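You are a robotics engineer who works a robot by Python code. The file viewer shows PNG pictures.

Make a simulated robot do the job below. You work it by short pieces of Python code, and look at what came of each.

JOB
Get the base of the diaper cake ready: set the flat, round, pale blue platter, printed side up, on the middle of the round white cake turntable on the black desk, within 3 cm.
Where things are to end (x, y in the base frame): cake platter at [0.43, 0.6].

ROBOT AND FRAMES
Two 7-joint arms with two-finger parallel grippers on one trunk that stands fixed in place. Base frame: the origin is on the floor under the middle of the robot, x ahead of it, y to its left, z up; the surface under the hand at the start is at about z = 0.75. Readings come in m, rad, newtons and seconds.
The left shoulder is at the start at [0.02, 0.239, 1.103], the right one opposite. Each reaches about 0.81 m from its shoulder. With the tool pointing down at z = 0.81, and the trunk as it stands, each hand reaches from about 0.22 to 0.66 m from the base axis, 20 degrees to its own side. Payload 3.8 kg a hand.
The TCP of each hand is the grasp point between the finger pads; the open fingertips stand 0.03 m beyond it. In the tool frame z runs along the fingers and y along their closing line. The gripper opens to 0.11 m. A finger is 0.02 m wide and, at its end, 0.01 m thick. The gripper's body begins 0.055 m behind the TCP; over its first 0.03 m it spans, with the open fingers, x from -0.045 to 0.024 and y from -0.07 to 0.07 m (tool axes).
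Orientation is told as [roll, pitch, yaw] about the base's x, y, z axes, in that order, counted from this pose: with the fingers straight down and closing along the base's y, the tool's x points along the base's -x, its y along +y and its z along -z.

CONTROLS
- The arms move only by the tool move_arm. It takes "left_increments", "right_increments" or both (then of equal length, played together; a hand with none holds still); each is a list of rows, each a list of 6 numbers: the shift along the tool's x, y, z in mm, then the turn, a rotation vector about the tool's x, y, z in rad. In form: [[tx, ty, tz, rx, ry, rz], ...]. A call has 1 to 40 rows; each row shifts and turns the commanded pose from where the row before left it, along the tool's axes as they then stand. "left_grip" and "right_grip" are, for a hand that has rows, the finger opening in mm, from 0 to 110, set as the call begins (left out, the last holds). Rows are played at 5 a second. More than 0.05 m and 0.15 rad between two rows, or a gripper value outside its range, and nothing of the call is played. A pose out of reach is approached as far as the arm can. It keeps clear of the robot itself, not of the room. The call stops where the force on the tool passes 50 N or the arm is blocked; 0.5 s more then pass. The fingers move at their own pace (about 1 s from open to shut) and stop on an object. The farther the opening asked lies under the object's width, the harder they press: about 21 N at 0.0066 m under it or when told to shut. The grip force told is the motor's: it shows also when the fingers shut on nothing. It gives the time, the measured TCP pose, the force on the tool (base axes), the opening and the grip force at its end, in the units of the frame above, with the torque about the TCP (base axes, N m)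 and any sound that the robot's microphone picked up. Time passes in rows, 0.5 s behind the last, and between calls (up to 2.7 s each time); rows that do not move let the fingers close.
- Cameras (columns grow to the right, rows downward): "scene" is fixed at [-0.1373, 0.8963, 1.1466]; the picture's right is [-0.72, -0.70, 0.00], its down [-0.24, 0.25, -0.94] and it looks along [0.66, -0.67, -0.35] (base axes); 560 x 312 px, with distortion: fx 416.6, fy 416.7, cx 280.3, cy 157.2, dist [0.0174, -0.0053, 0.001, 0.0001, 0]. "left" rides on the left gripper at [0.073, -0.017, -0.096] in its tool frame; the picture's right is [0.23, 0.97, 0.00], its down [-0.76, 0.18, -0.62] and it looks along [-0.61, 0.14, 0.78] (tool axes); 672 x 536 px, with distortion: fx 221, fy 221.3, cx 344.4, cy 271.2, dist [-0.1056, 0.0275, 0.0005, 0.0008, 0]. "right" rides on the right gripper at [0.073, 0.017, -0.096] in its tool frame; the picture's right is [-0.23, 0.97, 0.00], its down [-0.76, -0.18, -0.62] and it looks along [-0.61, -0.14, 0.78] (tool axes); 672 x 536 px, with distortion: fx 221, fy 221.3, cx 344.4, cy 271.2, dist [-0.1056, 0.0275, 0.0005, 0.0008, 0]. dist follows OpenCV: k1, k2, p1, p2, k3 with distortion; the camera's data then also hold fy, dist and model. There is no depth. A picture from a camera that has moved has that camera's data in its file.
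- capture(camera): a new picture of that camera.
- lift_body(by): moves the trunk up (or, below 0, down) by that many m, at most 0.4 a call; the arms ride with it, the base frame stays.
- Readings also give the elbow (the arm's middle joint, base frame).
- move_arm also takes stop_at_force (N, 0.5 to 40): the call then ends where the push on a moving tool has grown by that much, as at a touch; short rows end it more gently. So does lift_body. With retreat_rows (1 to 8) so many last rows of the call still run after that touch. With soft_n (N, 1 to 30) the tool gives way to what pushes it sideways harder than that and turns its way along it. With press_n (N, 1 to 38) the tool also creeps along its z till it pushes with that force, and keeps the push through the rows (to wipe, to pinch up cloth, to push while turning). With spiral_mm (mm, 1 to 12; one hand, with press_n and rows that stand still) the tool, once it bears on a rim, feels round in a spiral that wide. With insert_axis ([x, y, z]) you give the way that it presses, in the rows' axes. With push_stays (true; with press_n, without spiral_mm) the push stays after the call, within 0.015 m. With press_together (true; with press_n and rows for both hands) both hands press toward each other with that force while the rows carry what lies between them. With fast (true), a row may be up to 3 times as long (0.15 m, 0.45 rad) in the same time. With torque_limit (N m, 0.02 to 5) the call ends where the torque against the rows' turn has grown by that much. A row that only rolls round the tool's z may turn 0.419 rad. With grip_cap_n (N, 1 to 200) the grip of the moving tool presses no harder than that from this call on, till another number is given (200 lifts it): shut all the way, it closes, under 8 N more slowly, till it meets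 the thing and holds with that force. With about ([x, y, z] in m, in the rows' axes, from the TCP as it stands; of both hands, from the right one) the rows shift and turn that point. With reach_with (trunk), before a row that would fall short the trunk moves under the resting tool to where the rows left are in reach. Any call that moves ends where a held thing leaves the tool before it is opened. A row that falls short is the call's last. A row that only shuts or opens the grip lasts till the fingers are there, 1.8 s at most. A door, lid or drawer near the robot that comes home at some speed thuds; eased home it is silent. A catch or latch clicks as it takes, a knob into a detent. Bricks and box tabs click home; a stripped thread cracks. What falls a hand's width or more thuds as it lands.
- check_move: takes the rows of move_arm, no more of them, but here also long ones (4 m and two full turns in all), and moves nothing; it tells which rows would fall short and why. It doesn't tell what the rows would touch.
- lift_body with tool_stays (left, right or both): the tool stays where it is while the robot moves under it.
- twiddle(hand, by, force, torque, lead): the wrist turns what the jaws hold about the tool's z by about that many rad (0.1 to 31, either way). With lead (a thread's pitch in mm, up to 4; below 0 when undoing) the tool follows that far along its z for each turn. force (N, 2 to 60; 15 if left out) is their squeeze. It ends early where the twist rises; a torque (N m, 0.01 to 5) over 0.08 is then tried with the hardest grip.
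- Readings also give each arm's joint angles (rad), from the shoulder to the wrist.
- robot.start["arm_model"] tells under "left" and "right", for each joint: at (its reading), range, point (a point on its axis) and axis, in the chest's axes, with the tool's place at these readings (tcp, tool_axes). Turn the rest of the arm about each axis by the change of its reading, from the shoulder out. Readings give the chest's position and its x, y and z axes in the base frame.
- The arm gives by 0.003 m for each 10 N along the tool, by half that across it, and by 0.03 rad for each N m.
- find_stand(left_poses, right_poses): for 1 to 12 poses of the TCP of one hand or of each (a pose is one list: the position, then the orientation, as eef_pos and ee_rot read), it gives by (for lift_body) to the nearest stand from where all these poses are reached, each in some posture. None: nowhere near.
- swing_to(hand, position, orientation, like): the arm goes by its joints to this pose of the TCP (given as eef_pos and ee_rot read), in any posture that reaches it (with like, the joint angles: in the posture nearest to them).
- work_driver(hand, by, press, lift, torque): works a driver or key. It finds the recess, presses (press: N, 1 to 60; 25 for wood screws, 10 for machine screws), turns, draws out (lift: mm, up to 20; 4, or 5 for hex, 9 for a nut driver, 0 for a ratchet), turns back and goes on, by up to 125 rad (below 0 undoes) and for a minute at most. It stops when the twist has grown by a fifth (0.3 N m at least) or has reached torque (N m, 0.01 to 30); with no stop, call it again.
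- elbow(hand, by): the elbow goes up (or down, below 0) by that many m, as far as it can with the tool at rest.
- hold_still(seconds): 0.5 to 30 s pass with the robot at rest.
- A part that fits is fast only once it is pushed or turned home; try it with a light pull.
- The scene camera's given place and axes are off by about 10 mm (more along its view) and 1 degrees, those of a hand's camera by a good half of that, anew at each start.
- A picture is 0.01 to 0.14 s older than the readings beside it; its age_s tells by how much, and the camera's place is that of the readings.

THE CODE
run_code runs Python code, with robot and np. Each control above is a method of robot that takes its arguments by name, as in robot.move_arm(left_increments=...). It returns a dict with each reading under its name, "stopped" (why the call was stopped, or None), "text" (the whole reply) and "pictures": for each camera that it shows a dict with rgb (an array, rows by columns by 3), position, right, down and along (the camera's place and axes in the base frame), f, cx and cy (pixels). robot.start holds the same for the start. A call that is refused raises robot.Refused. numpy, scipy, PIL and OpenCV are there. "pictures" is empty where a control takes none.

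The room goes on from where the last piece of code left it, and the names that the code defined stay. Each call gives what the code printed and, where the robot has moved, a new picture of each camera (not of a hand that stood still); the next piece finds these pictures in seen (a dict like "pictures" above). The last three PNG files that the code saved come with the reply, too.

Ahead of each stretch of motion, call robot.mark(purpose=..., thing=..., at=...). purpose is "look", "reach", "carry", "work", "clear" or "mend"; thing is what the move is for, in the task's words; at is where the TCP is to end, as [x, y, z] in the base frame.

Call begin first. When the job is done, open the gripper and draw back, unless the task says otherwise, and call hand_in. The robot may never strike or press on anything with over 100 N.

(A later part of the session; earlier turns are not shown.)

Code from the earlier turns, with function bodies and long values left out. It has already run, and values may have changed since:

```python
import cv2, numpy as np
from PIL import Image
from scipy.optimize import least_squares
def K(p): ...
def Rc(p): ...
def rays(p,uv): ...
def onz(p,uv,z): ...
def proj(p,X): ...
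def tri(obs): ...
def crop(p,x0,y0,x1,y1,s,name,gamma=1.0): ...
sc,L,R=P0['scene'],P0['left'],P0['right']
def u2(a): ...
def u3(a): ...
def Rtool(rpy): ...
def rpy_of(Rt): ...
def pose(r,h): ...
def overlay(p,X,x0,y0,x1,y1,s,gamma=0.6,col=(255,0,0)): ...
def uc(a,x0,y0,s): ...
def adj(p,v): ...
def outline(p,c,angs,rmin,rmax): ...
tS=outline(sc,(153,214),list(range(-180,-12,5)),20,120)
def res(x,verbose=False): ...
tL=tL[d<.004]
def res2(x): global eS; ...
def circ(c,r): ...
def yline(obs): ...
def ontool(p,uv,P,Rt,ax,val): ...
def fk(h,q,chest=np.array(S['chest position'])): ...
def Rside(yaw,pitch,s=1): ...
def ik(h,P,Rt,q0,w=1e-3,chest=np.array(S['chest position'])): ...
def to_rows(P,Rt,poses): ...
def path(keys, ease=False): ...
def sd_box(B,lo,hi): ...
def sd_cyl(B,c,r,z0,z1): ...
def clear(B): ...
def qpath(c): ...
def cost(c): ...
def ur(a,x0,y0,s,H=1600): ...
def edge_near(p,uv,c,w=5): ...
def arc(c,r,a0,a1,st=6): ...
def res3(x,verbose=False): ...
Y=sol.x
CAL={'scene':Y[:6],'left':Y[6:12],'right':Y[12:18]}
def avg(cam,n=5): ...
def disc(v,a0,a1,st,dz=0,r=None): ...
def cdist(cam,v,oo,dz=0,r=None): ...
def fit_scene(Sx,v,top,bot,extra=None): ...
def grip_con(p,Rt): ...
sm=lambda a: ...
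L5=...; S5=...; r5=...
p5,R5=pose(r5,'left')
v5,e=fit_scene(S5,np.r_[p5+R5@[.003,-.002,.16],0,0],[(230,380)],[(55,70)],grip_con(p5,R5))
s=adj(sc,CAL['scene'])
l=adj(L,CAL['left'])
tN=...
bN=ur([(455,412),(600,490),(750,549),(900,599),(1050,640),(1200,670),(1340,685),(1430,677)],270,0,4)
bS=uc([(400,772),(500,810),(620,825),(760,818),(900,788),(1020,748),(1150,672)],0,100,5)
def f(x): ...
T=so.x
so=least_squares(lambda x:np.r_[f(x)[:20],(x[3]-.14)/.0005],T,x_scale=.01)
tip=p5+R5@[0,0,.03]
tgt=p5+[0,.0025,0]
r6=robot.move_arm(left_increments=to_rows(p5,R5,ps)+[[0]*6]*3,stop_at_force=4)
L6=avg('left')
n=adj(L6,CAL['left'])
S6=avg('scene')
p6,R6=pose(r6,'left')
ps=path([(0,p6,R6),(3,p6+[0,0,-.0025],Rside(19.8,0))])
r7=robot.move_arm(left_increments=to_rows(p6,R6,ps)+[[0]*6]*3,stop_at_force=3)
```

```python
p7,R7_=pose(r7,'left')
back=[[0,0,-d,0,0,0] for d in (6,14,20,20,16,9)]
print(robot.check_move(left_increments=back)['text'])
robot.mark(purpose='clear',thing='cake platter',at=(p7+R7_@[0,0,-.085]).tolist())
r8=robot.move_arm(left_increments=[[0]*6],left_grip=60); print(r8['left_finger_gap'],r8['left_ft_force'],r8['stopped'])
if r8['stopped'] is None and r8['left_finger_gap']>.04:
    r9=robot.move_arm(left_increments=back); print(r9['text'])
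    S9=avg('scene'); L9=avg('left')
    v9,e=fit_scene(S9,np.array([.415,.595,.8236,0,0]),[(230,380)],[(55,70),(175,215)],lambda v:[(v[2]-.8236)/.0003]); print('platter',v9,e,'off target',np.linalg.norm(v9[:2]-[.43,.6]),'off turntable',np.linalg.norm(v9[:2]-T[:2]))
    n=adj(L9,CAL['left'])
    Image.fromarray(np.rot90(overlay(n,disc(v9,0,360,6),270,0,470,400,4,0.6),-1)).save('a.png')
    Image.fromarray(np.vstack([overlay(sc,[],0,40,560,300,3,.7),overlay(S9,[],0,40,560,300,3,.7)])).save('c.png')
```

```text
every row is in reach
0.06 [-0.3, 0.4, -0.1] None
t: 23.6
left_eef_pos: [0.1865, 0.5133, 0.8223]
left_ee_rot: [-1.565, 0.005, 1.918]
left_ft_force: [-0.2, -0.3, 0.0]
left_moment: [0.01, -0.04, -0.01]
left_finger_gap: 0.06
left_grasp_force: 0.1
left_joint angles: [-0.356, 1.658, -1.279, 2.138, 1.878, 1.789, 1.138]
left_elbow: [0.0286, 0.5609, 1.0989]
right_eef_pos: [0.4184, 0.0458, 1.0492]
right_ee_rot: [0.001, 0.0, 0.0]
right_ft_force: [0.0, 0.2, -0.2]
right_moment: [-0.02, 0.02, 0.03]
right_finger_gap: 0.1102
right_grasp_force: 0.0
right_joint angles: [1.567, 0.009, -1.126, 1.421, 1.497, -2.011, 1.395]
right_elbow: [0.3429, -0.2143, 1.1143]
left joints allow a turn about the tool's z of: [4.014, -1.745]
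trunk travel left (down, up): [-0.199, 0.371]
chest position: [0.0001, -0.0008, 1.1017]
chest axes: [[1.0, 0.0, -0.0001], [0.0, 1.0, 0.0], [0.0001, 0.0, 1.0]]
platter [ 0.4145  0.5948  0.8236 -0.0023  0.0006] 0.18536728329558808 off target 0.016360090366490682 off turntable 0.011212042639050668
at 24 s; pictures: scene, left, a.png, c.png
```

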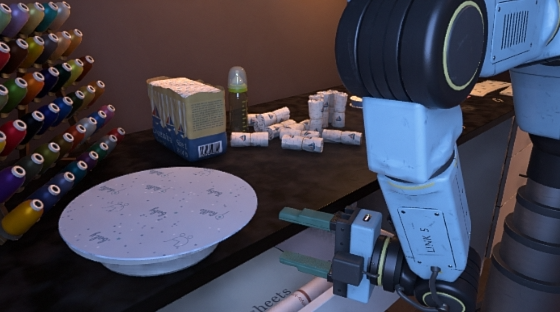

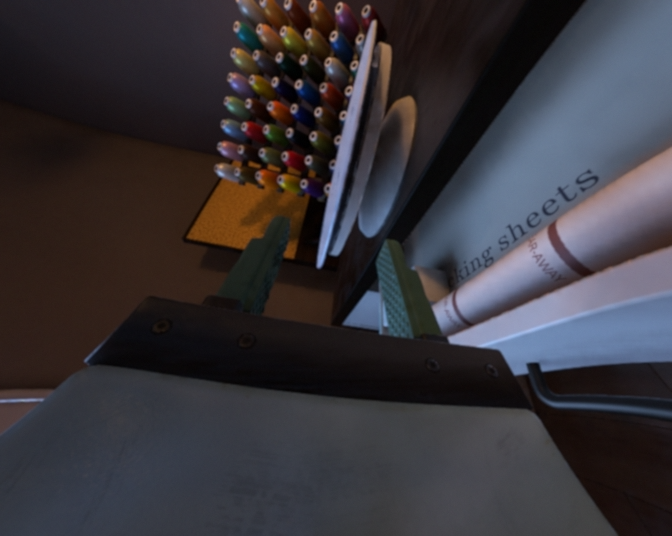

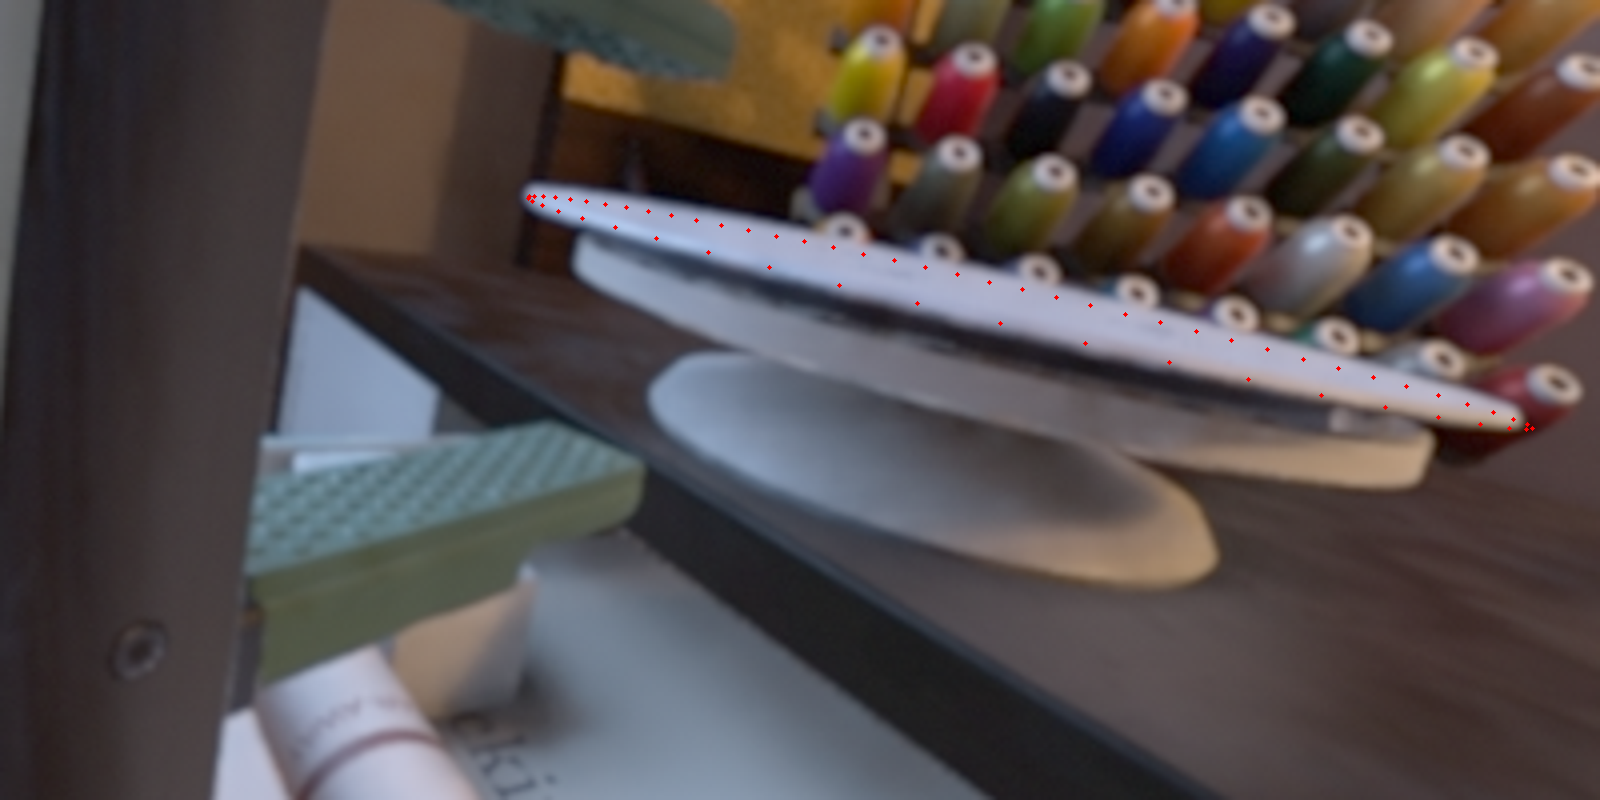

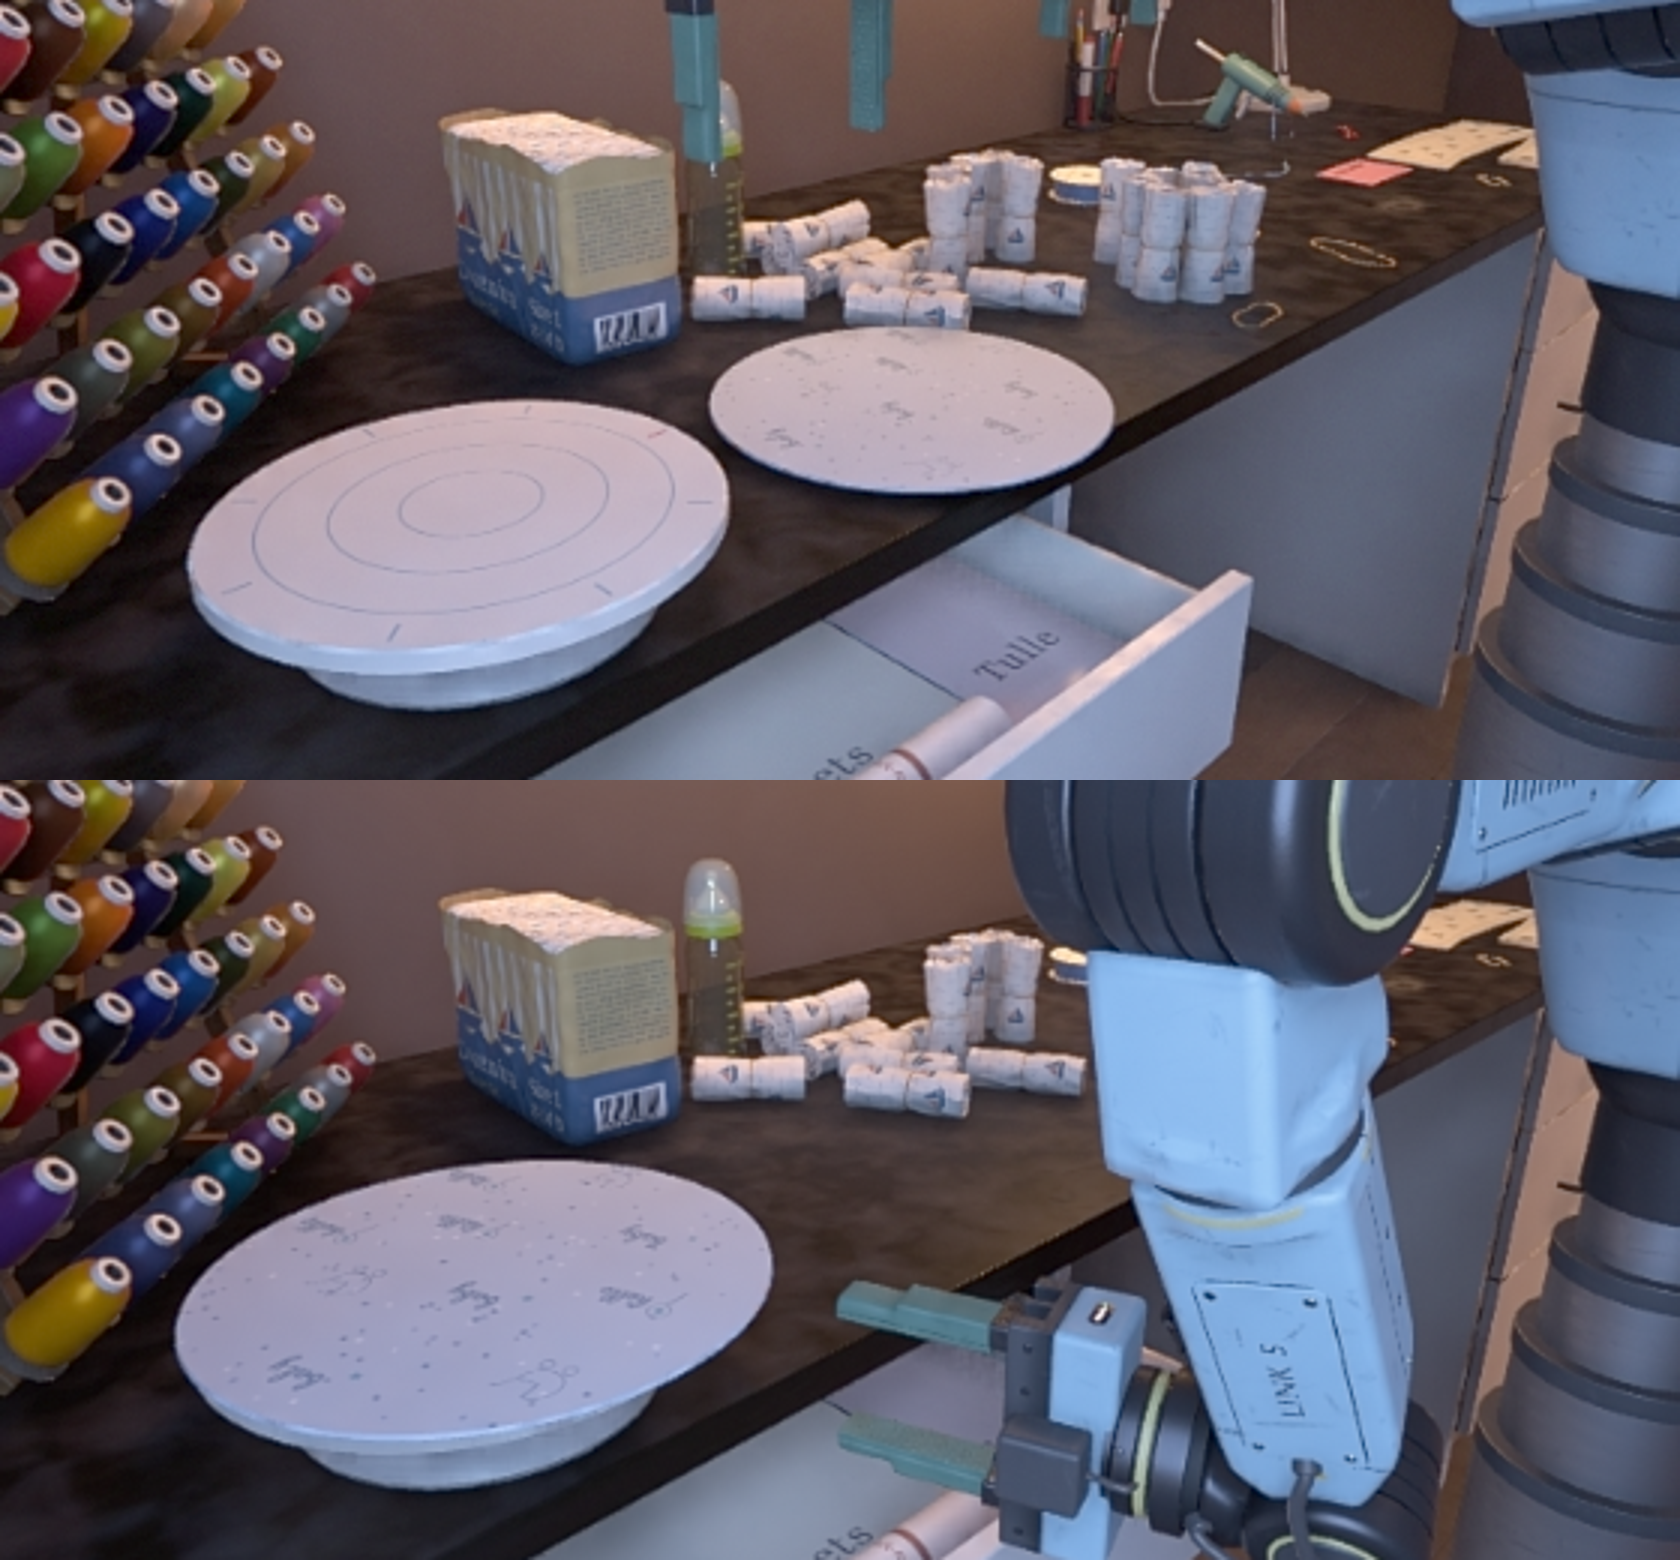

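Request:
hand_in()

```text
Handed in.
```

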